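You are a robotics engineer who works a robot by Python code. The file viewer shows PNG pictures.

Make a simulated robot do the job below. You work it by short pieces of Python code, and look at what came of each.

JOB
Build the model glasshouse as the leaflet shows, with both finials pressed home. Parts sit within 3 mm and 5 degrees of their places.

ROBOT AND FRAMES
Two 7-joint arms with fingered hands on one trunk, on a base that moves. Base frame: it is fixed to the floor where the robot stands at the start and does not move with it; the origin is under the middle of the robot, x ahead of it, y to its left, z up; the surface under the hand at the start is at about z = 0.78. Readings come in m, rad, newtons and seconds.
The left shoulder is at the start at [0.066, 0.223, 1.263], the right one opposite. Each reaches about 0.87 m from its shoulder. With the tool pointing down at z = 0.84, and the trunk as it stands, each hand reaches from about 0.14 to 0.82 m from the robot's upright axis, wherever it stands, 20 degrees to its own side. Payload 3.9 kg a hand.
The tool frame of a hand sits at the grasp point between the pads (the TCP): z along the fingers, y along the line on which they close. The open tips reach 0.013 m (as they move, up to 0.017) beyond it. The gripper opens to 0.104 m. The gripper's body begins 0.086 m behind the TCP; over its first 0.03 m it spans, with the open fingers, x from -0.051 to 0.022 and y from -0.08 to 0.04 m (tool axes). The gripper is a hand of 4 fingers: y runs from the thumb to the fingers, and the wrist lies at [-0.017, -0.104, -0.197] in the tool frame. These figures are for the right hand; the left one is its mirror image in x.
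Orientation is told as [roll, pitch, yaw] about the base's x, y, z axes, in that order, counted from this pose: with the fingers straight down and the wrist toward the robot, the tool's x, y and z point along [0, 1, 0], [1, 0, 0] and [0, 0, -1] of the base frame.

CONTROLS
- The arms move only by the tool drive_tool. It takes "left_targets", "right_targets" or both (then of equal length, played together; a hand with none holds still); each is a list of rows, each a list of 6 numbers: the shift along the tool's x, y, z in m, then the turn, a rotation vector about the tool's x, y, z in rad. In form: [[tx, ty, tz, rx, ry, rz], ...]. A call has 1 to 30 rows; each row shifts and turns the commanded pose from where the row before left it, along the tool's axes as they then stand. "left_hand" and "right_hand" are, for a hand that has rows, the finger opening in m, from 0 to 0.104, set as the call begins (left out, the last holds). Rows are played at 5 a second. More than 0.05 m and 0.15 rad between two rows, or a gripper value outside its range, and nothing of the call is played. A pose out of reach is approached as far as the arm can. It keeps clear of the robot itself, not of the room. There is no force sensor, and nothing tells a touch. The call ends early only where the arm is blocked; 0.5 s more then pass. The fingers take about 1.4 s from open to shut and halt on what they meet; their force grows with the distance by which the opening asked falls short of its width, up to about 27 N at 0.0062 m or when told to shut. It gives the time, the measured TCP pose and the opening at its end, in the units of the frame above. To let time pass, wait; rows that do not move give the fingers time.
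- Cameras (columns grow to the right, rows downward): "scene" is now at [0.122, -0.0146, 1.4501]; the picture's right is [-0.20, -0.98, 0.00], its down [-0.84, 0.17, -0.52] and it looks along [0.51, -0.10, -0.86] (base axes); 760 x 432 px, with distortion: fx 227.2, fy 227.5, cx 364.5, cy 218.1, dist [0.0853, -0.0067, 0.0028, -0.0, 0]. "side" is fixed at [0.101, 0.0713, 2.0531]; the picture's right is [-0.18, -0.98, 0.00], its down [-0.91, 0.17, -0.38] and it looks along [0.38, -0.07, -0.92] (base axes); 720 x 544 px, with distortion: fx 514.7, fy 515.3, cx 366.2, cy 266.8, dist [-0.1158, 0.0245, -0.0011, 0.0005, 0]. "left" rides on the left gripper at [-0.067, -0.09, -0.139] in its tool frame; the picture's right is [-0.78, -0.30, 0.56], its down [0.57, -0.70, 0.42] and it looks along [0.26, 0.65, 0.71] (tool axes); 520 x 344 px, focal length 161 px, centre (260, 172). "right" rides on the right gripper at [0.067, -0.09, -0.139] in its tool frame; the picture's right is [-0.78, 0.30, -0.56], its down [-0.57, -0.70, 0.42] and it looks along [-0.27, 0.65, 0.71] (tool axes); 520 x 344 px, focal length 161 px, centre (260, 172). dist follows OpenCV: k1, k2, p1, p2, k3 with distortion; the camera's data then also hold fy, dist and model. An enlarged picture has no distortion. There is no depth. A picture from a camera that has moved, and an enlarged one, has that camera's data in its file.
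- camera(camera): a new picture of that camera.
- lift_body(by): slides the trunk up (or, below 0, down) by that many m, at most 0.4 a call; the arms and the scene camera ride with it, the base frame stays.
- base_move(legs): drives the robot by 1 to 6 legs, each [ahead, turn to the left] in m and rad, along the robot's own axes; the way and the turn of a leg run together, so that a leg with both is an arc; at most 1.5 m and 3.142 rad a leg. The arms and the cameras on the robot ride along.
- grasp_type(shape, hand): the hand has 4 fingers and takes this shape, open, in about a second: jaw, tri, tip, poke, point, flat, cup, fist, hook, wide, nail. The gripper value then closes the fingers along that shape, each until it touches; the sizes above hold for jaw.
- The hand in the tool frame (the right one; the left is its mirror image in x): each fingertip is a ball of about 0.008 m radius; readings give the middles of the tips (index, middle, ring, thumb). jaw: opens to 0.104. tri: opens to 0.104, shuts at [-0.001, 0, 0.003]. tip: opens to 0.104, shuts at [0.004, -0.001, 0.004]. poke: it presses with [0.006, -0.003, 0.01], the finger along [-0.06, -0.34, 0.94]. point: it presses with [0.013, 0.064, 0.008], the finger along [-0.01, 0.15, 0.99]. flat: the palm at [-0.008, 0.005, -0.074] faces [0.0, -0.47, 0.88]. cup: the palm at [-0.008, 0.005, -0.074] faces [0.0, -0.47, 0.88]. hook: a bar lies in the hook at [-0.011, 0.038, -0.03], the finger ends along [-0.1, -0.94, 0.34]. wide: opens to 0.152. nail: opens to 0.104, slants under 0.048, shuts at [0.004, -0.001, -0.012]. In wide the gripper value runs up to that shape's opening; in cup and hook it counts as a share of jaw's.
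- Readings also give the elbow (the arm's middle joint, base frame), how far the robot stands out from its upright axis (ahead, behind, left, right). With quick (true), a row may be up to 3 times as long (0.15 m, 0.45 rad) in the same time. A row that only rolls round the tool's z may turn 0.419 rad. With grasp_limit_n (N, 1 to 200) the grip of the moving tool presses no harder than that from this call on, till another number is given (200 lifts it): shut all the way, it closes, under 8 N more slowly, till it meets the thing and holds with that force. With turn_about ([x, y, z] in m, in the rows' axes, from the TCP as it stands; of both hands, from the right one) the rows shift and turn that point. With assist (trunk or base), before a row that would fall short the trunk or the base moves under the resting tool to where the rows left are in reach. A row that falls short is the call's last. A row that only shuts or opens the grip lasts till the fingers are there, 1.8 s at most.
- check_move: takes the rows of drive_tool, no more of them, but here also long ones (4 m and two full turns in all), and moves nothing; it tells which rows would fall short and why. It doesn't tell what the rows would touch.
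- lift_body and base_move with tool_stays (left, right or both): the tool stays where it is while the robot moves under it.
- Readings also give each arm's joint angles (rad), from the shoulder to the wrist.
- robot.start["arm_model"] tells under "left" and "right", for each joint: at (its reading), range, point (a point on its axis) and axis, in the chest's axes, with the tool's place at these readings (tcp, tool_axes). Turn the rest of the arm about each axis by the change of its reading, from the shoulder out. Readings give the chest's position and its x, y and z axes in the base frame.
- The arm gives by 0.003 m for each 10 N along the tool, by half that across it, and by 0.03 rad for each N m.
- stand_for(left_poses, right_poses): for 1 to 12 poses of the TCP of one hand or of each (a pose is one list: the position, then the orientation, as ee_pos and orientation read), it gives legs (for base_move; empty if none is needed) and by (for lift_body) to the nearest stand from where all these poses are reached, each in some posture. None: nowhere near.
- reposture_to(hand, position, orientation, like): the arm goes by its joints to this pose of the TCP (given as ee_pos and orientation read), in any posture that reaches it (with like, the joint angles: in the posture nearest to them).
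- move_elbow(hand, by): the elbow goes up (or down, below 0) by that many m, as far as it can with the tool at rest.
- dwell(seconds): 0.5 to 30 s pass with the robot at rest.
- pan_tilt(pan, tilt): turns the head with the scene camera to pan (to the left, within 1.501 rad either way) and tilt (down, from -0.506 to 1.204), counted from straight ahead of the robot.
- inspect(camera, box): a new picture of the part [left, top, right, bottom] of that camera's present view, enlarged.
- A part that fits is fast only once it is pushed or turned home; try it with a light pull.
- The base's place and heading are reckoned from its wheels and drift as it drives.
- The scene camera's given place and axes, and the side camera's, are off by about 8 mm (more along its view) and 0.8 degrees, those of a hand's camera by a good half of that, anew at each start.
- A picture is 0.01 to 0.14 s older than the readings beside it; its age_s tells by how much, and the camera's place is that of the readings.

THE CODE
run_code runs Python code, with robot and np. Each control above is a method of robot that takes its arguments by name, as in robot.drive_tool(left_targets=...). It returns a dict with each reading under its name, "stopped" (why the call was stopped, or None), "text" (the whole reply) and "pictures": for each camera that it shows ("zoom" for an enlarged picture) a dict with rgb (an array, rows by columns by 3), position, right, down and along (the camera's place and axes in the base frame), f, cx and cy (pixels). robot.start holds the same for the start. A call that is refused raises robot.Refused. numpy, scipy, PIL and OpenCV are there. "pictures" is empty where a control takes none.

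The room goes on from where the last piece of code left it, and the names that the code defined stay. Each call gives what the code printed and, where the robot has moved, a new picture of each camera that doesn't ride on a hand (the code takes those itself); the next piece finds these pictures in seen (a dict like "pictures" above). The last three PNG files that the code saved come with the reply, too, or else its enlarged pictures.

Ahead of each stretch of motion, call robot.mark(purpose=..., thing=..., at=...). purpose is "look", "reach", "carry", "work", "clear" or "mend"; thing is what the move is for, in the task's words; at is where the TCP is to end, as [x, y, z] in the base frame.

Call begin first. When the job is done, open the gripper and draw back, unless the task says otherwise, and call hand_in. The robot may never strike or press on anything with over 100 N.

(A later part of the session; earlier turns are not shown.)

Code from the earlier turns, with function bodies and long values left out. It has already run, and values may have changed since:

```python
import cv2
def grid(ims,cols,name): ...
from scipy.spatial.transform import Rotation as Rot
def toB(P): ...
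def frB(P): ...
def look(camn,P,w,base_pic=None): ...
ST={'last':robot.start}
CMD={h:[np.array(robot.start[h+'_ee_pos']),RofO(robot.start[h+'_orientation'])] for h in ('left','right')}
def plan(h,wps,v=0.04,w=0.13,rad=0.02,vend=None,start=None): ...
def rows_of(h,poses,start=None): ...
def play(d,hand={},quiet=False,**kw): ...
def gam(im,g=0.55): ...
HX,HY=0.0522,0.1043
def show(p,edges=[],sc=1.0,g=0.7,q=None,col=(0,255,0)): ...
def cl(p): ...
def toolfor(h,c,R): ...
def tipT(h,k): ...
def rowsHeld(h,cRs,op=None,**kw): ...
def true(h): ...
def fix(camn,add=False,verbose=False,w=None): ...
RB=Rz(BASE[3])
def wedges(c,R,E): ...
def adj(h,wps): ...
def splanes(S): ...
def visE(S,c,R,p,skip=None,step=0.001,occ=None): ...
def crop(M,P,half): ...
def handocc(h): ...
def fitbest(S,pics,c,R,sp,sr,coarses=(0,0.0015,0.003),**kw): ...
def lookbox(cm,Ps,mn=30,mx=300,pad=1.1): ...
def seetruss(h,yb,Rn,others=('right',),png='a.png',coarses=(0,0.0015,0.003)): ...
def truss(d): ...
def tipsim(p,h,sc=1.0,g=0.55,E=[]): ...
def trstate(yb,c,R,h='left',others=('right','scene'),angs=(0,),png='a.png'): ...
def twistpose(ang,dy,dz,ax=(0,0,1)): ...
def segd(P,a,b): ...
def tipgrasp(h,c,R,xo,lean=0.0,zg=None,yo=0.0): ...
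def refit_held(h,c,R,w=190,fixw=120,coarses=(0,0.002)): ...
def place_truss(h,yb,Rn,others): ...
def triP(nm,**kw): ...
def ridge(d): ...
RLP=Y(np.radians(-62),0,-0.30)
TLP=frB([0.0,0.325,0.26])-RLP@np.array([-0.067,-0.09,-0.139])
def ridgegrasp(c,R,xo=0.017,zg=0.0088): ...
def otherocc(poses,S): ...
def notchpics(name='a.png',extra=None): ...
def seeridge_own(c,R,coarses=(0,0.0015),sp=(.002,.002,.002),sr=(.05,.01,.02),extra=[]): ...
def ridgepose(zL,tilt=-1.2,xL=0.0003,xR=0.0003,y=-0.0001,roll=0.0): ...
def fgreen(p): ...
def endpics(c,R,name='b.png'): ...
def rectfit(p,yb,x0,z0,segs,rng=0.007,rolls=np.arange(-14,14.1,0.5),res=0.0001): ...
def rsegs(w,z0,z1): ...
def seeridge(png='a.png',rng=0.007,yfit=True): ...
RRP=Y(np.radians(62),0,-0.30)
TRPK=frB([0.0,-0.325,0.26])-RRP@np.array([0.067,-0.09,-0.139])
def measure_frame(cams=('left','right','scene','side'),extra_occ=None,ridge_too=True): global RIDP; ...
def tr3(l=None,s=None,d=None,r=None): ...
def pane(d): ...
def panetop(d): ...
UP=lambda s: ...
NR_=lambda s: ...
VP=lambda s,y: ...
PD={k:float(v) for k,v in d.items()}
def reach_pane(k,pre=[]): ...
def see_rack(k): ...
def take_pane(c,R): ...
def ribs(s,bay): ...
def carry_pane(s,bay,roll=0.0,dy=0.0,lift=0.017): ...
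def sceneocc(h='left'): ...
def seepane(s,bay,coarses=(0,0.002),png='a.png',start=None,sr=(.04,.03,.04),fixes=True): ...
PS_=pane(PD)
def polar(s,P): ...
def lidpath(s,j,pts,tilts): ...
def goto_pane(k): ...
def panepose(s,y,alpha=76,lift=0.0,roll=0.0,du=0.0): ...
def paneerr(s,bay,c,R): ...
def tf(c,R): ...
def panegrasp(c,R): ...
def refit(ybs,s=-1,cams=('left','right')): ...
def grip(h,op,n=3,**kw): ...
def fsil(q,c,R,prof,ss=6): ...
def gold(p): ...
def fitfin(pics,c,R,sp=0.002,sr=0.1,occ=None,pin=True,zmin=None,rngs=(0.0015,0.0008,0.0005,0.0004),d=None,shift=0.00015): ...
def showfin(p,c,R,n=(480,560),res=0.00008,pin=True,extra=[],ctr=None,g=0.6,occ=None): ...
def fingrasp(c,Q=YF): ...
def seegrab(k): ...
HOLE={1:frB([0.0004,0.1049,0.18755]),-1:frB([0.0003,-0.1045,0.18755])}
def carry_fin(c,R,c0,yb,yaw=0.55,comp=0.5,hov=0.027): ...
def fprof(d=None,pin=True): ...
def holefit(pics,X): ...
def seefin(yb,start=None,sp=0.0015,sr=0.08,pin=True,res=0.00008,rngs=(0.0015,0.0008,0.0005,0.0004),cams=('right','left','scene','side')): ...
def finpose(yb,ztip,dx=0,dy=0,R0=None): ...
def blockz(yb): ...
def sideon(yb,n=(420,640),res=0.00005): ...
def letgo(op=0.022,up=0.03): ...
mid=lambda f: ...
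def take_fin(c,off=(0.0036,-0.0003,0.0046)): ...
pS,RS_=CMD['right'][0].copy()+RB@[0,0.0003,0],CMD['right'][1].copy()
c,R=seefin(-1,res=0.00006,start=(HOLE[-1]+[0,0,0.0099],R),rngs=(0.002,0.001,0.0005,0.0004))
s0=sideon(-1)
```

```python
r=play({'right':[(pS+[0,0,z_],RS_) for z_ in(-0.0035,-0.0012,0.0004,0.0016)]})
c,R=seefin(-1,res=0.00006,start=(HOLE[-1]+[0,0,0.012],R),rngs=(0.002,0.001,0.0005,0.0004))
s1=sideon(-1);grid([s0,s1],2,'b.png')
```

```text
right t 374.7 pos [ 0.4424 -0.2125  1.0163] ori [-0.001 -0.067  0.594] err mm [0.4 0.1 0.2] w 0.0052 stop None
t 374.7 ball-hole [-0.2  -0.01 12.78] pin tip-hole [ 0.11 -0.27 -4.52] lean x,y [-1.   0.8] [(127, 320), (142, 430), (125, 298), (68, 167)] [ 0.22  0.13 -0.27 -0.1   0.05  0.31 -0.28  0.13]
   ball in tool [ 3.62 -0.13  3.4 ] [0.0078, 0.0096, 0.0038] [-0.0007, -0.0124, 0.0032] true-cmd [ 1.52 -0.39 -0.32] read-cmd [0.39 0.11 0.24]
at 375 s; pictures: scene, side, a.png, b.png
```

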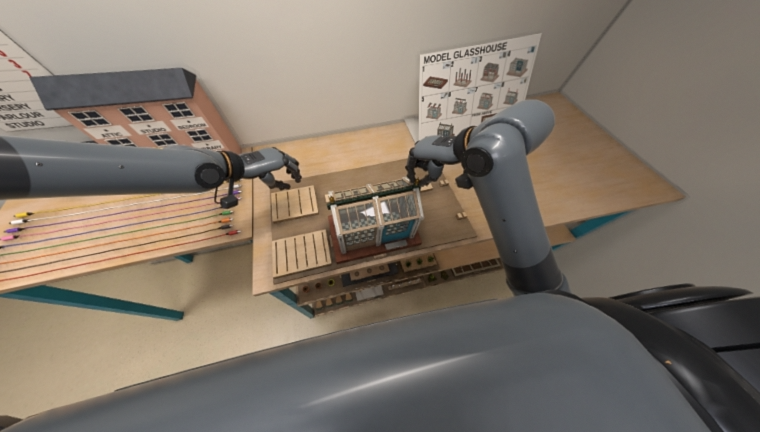

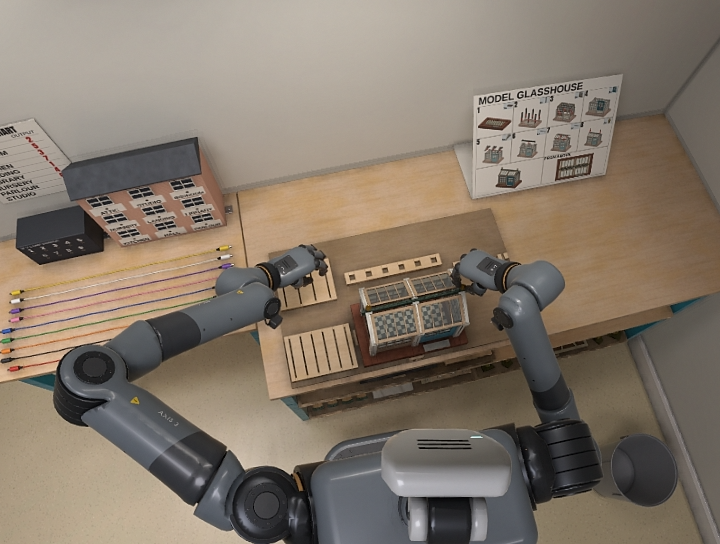

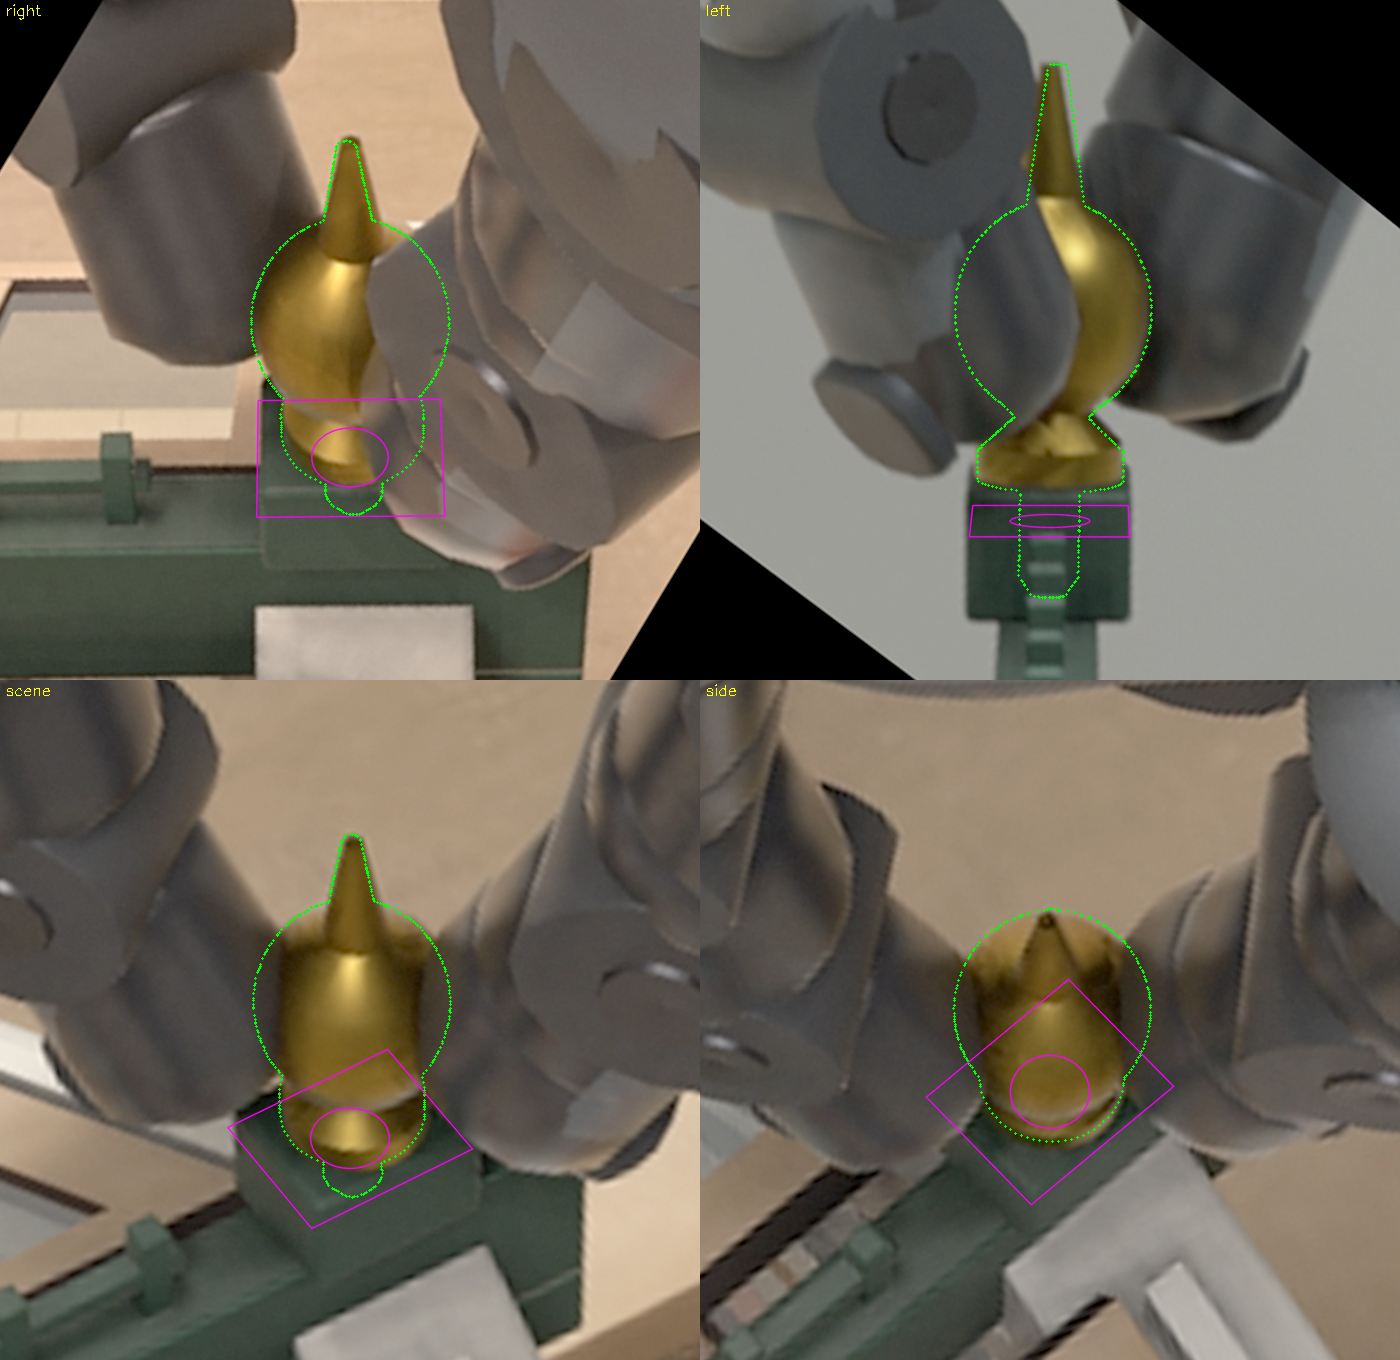

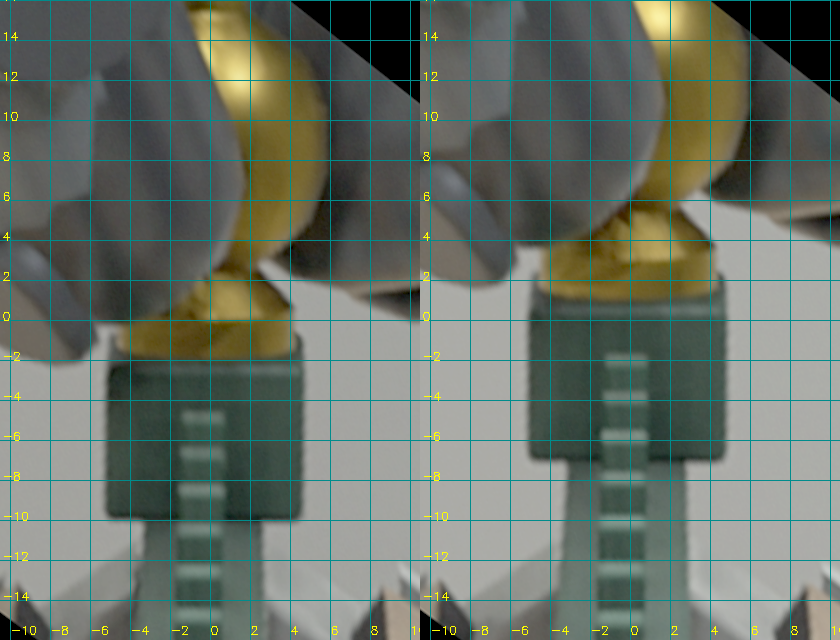

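```python
r=play({'right':[(pS+[0,0,z_],RS_) for z_ in(0.0002,-0.0012,-0.002)]})
r=letgo();print(r['right_fingertips'])
c,R=seefin(-1,res=0.00007,start=(HOLE[-1]+[0,0,0.0103],RB.copy()),rngs=(0.002,0.001,0.0005,0.0004))
print([np.round(RB.T@(tipT('right',j)-c)*1e3,1) for j in(0,3)])
```

```text
right t 375.5 pos [ 0.4425 -0.2127  1.0133] ori [-0.001 -0.067  0.594] err mm [ 0.5 -0.1  0.8] w 0.0052 stop None
right t 377.5 pos [ 0.4425 -0.2127  1.0131] ori [-0.001 -0.067  0.594] err mm [ 0.5 -0.1 -0.1] w 0.0205 stop None
[[0.0076, 0.0179, 0.005], [-0.0105, -0.0033, -0.0458], [-0.0301, -0.0071, -0.0536], [0.0004, -0.0196, 0.0025]]
t 377.5 ball-hole [ 0.1  -0.42  9.97] pin tip-hole [ 0.22 -0.43 -7.33] lean x,y [-0.4  0. ] [(239, 322), (264, 433), (204, 306), (126, 184)] [ 0.24 -0.1  -0.07 -0.3   0.07  0.25 -0.19  0.14]
   ball in tool [ 3.34 -0.38  2.97] [0.0076, 0.0179, 0.005] [0.0004, -0.0196, 0.0025] true-cmd [ 1.92 -0.39 -0.64] read-cmd [ 0.49 -0.09 -0.06]
[array([13.4, 13.3, -0.8]), array([-14.8, -12.6,  -0.8])]
at 378 s; pictures: scene, side, a.png
```

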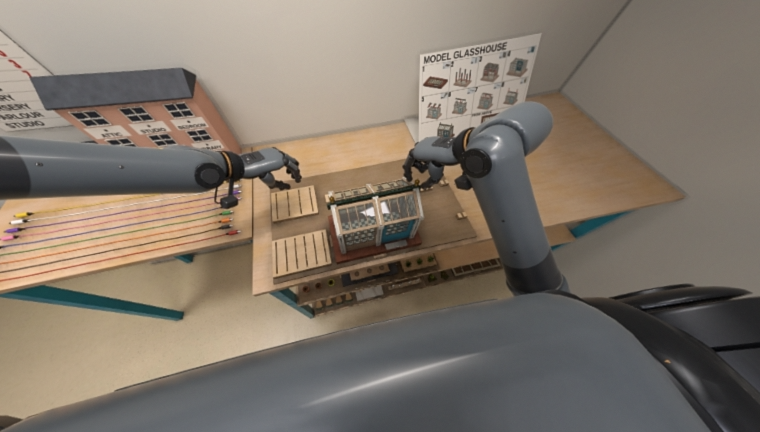

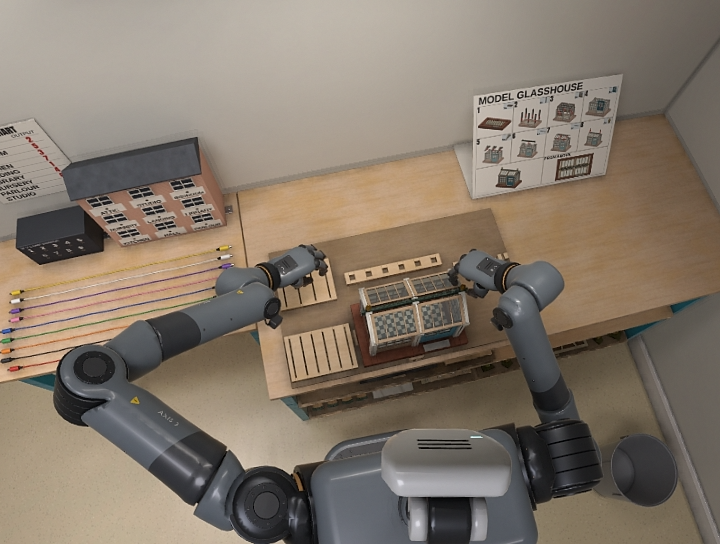

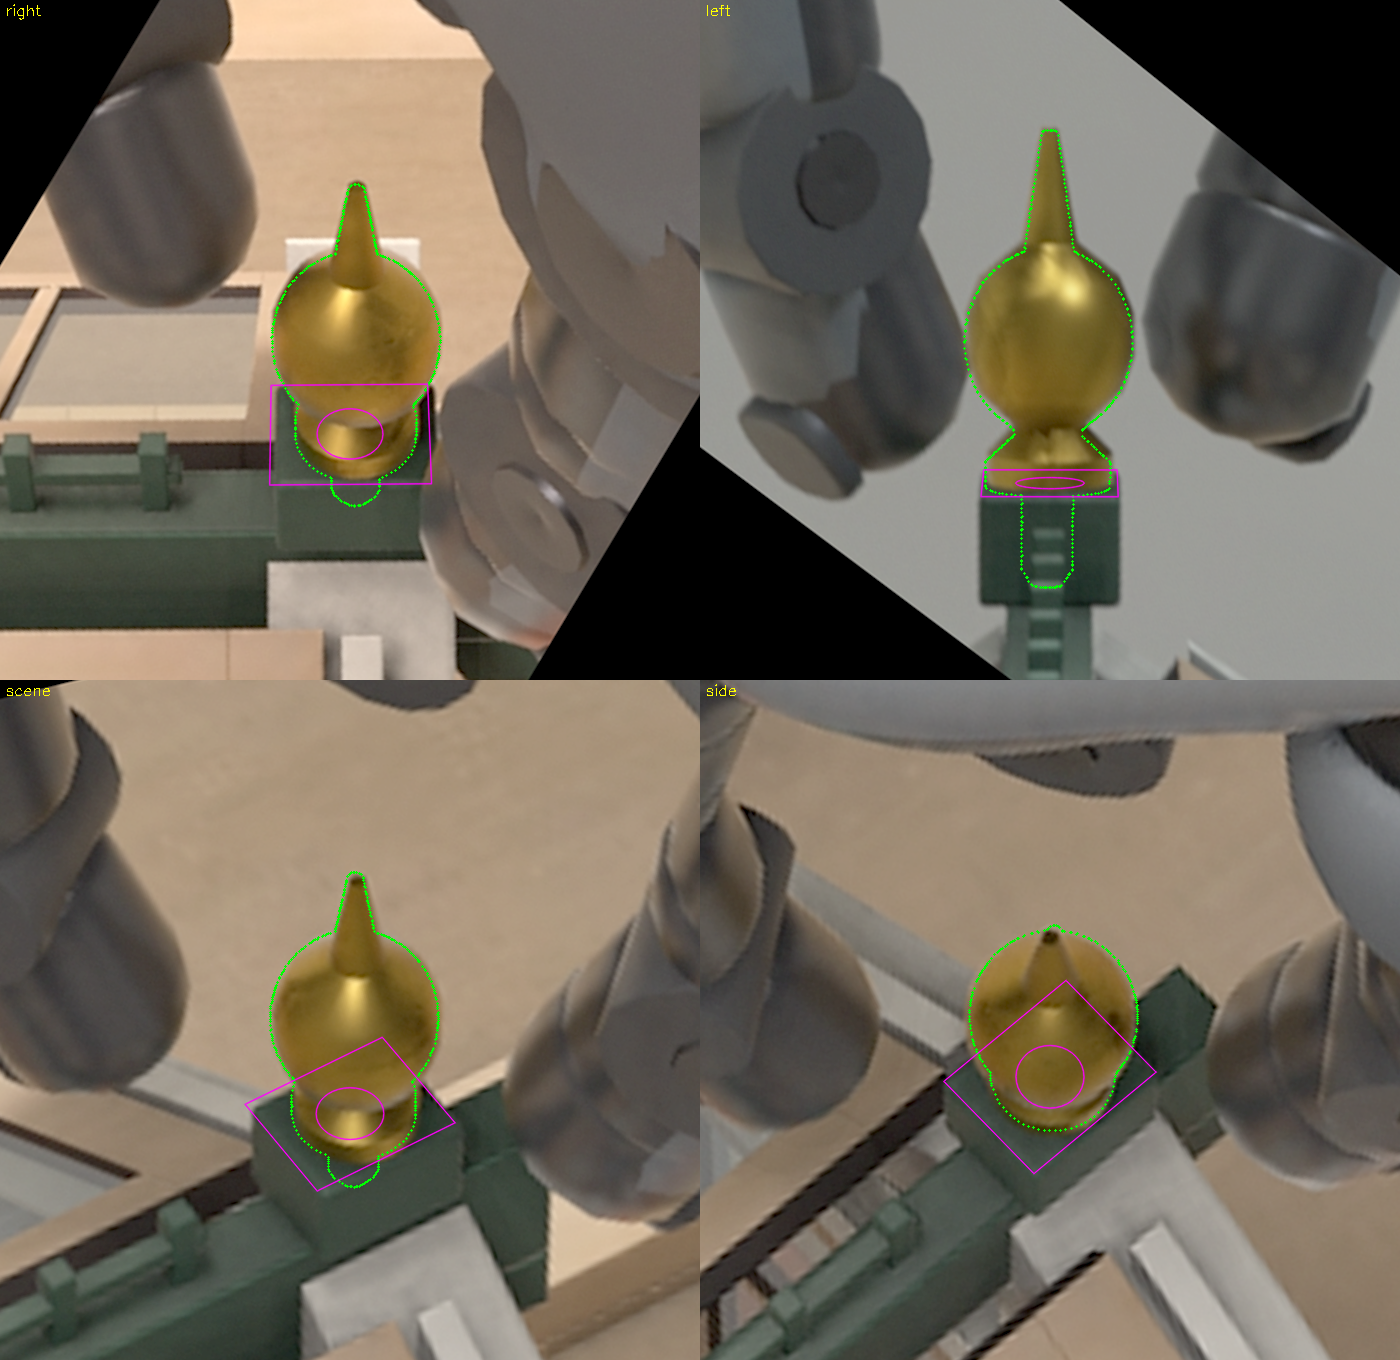

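```python
FIN2=(c,R)
t0,R0t=true('right');b=toB(t0);e=TRPK+RB@[0,-0.01,0.015]
mid=lambda f:R0t@Rot.from_rotvec(Rot.from_matrix(R0t.T@RRP).as_rotvec()*f).as_matrix()
W=[(frB([b[0],b[1],0.255]),R0t),(frB([0.07,-0.19,0.235]),mid(0.6)),(e,RRP)]
psR=plan('right',adj('right',W),v=0.035,w=0.12,rad=0.016);print(np.array([np.round(toB(p_)*1e3) for p_,Q in psR]).tolist())
eL=TLP+[0,0,0.012];psL=plan('left',adj('left',[(eL,RLP)]),v=0.012)
n=max(len(psR),len(psL));pad=lambda v:v+[v[-1]]*(n-len(v))
rr=robot.check_move(right_targets=rows_of('right',pad(psR)),left_targets=rows_of('left',pad(psL)));print(rr['text'][:100])
if 'every row' in rr['text']:
    robot.mark(purpose='clear',thing='finial',at=e.tolist())
    r=play({'right':psR,'left':psL},{'right':0.08,'left':0.08})
    for cm in('left','right'): fix(cm,w=130,verbose=True)
    fix('scene',verbose=True);fix('side',verbose=True)
    X=frB([0,0,0.10]);P_=[look('scene',X,150),look('side',X,170),look('left',X,290),look('right',X,290)]
    grid([cv2.resize(gam(p['rgb'],0.75),None,fx=760/p['rgb'].shape[1],fy=760/p['rgb'].shape[1],interpolation=cv2.INTER_CUBIC) for p in P_],2,'a.png')
```

```text
[[0.0, -107.0, 214.0], [0.0, -107.0, 240.0], [11.0, -120.0, 252.0], [32.0, -145.0, 246.0], [52.0, -170.0, 240.0], [71.0, -194.0, 231.0], [87.0, -214.0, 210.0], [102.0, -234.0, 190.0], [112.0, -247.0, 176.0], [117.0, -254.0, 169.0]]
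every row is in reach
left fingertips at the last pose, as now bent (base frame): [[0.548, 0.124, 0.
right t 380.0 pos [ 0.5654 -0.3569  0.9799] ori [ 0.002 -0.306  1.126] err mm [-0.1 -1.8 -1.2] w 0.0836 stop None
left t 380.0 pos [0.5471 0.1427 0.9759] ori [-0.002 -0.302 -1.034] err mm [ 1.5  1.4 -0.4] w 0.0826 stop None
left 117 fix mm/mrad [ 0.3 -0.2 -1.   1.4 -0.5 -0. ] rms 0.4
right 113 fix mm/mrad [ 0.4 -0.3  0.  -2.  -0.  -0.3] rms 0.34
scene 26 fix mm/mrad [-0.   0.  -0.  -0.2  0.2  0. ] rms 0.38
side 48 fix mm/mrad [ 0.   0.   0.  -0.2 -0.  -0.1] rms 0.3
at 380 s; pictures: scene, side, a.png
```

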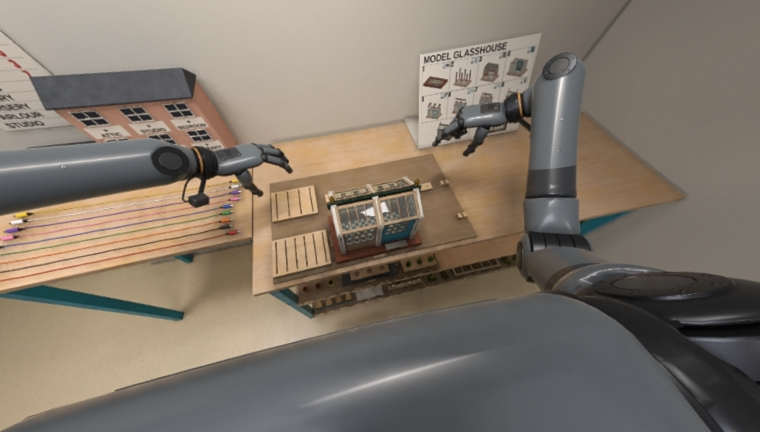

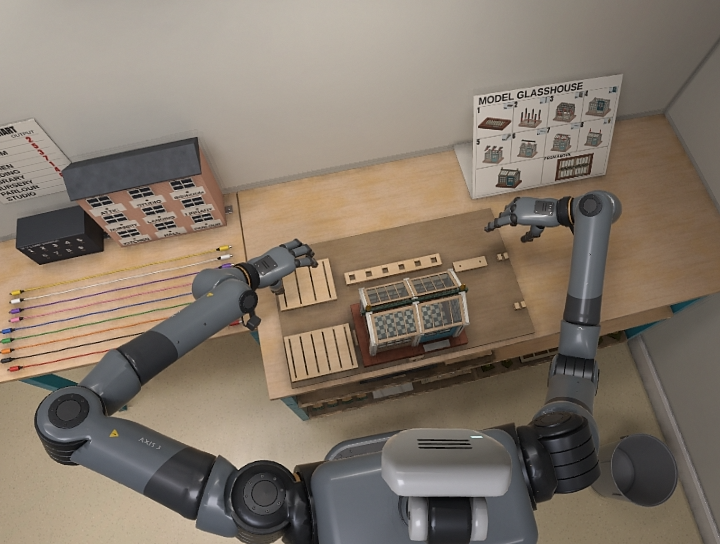

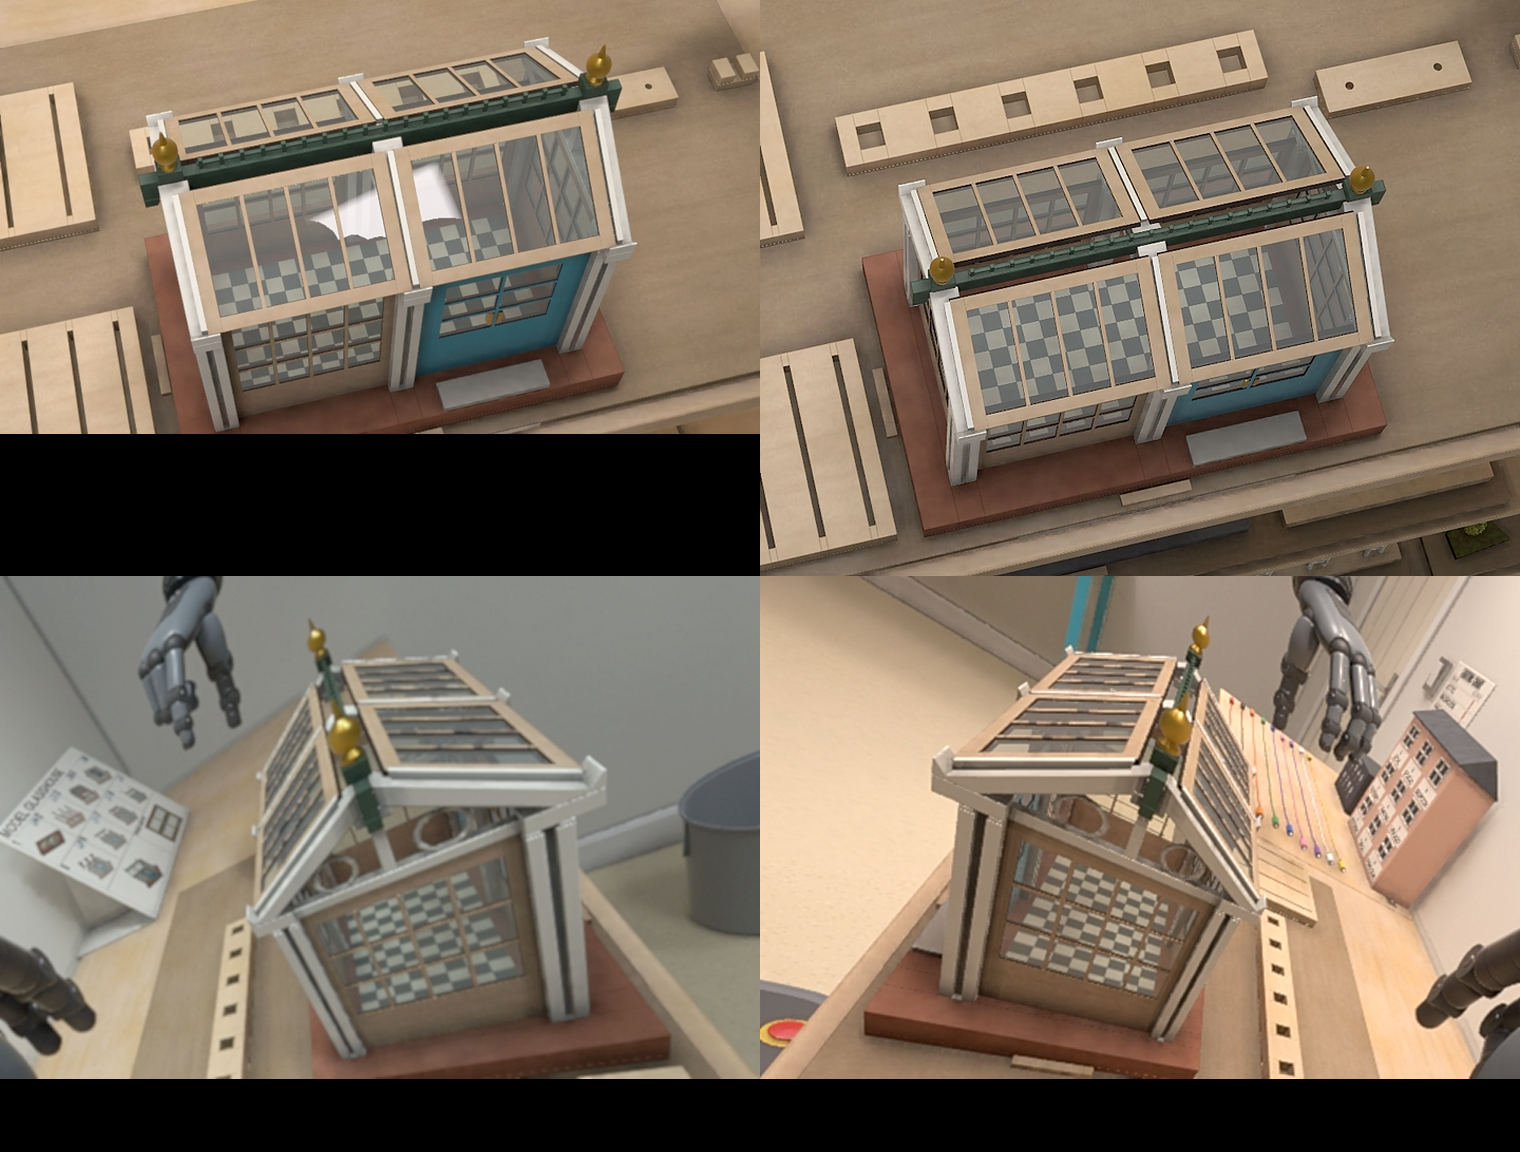

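```python
measure_frame()
ims=[];oc=sceneocc()
for s_ in(1,-1):
    for b_ in'LR':
        yl,yr=ribs(s_,b_);c,R=panepose(s_,(yl+yr)/2,35);H=PD['H']*1e-3
        pts=[c+R@[x_,0,z_] for x_ in(-.055,.055) for z_ in(0.004,-H-0.004)]
        P_=[lookbox(cm,pts) for cm in('scene','side','left' if b_=='L' else 'right')]
        c2,R2,sd,inl=fitbest(PS_,P_,c,R,(.001,.001,.001),(.02,.02,.02),coarses=(0,0.0015),occ=oc,pivot=(0,0,-0.034))
        cn,Rn=panepose(s_,(HY/2 if b_=='L' else -HY/2),35);m=lambda c,R:c+R@[0,0,-H/2]
        print('pane',s_,b_,'centre off nominal mm',np.round(RB.T@(m(c2,R2)-m(cn,Rn))*1e3,2),'turn deg',np.round(np.degrees(Rot.from_matrix(R2@Rn.T).as_rotvec()),2),inl)
        p=P_[2];ims.append(show(p,wedges(c2,R2,visE(PS_,c2,R2,p,occ=oc)),1.2,q=cl(p)))
for yb in(1,-1):
    X=HOLE[yb]+[0,0,0.0103];P_=[look(cm,X,w_) for cm,w_ in(('left' if yb>0 else 'right',64),('scene',40),('side',50))]
    c,R,inl,sh=fitfin(P_,X,RB.copy(),pin=False,zmin=HOLE[yb][2]+0.0003,shift=0.00025);print('finial',yb,np.round(toB(c)*1e3,2),np.round(np.degrees((RB.T@R[:,2])[:2]),1),inl)
    ims.append(showfin(P_[0],c,R,n=(624,412),res=0.0001,pin=False))
grid(ims,2,'a.png')
s0=robot.start['pictures']['side']['rgb'];s1=robot.camera(camera='side')['pictures']['side']['rgb']
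grid([s0,s1],2,'b.png')
```

```text
truss [0.1 0.1 1.1] [-0.46 -0.13  0.14] rib y at near/far eave, apex [0.05 0.36 0.5 ] [(596, 1339), (283, 1080), (328, 1061), (524, 1091)]
truss [0.07 0.65 2.03] [-0.43 -0.02  0.02] rib y at near/far eave, apex [0.72 0.77 1.02] [(244, 1200), (421, 1186), (292, 1188), (490, 1201)]
truss [0.06 0.21 0.66] [-0.09 -0.01 -0.12] rib y at near/far eave, apex [0.36 0.1  0.29] [(290, 1086), (687, 1353), (552, 1242), (646, 1241)]
ridge [-0.6   0.39  1.87] [ 0.61 -0.3   0.28] [(189, 806), (149, 806), (304, 847), (296, 847), (56, 540), (140, 687)]
pane 1 L centre off nominal mm [-0.06  0.18 -0.28] turn deg [-0.2  -0.27  0.06] [(1057, 1266), (681, 1307), (262, 1209)]
pane 1 R centre off nominal mm [-0.07  0.16  0.1 ] turn deg [ 0.11 -0.24 -0.06] [(904, 1228), (1101, 1335), (468, 1237)]
pane -1 L centre off nominal mm [ 0.06  0.64 -0.06] turn deg [-0.18  0.67  0.04] [(983, 1429), (701, 1340), (464, 1235)]
pane -1 R centre off nominal mm [0.1  0.79 0.14] turn deg [-0.05  0.5  -0.1 ] [(841, 1350), (841, 1347), (678, 1243)]
finial 1 [ -0.   105.16 197.62] [0.2 0.4] [(291, 416), (175, 250), (118, 163)]
finial -1 [  -0.11 -104.14  197.55] [ 0.  -0.2] [(340, 397), (204, 272), (150, 192)]
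at 380 s; pictures: a.png, b.png
```

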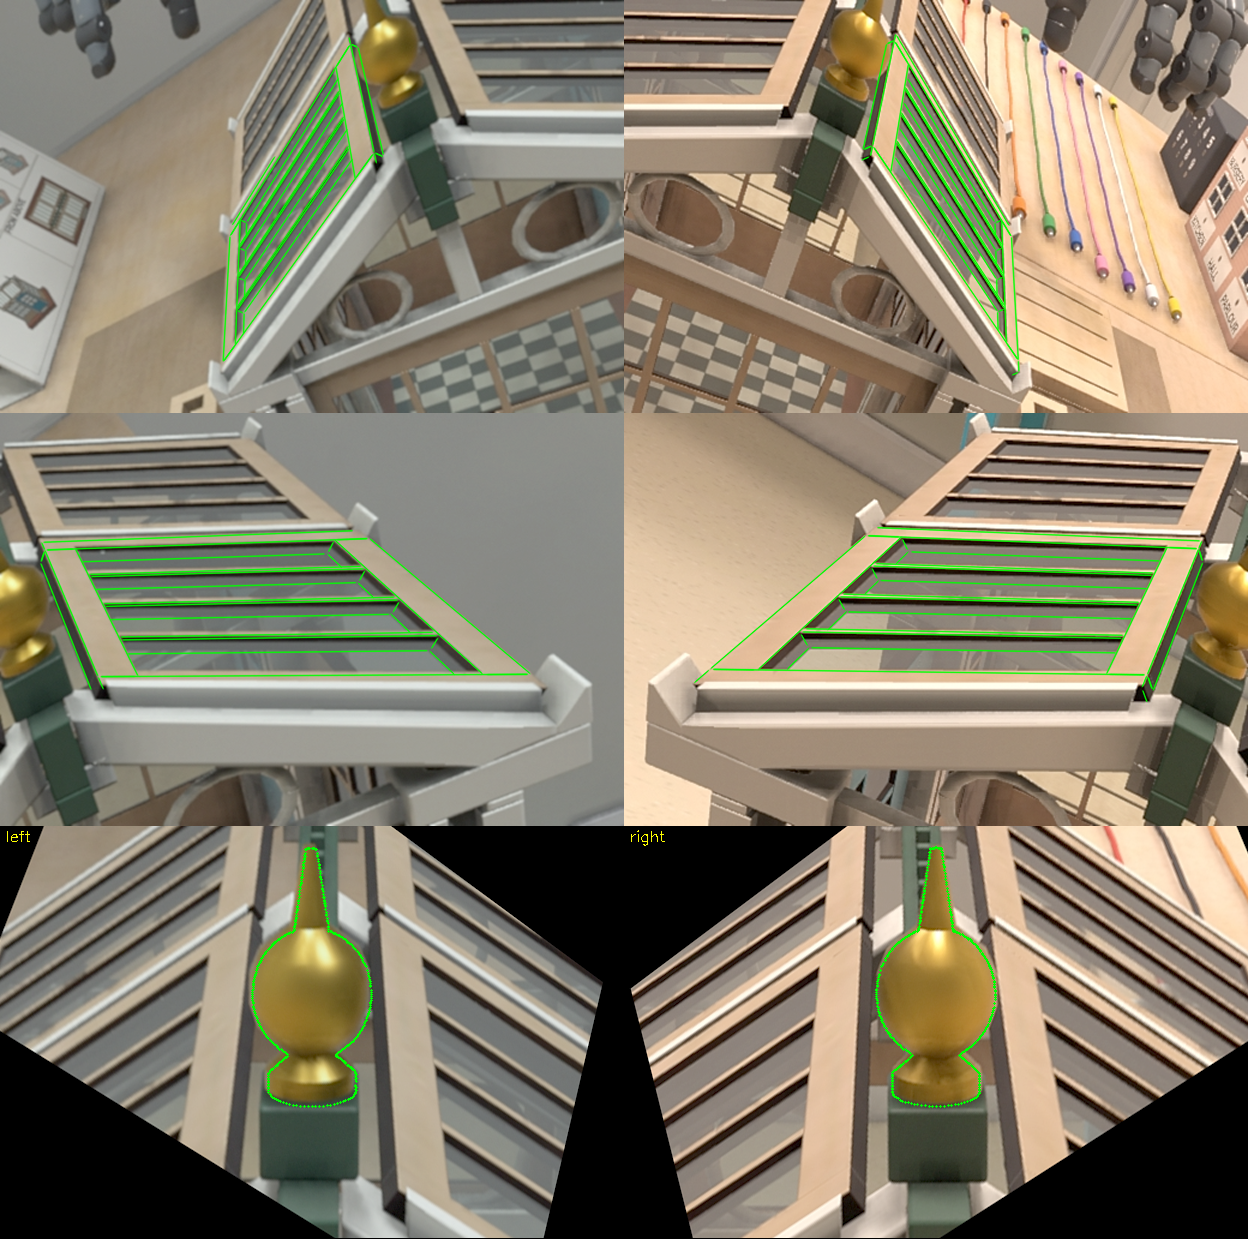

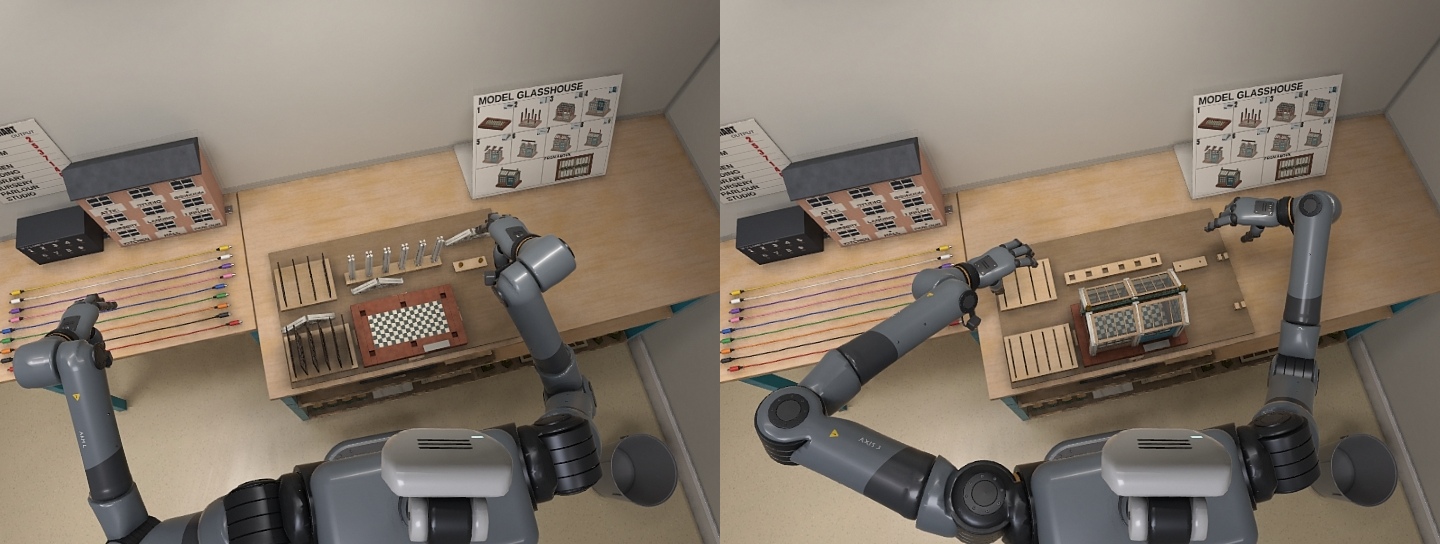

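Request:
hand_in()

```text
Handed in.
```

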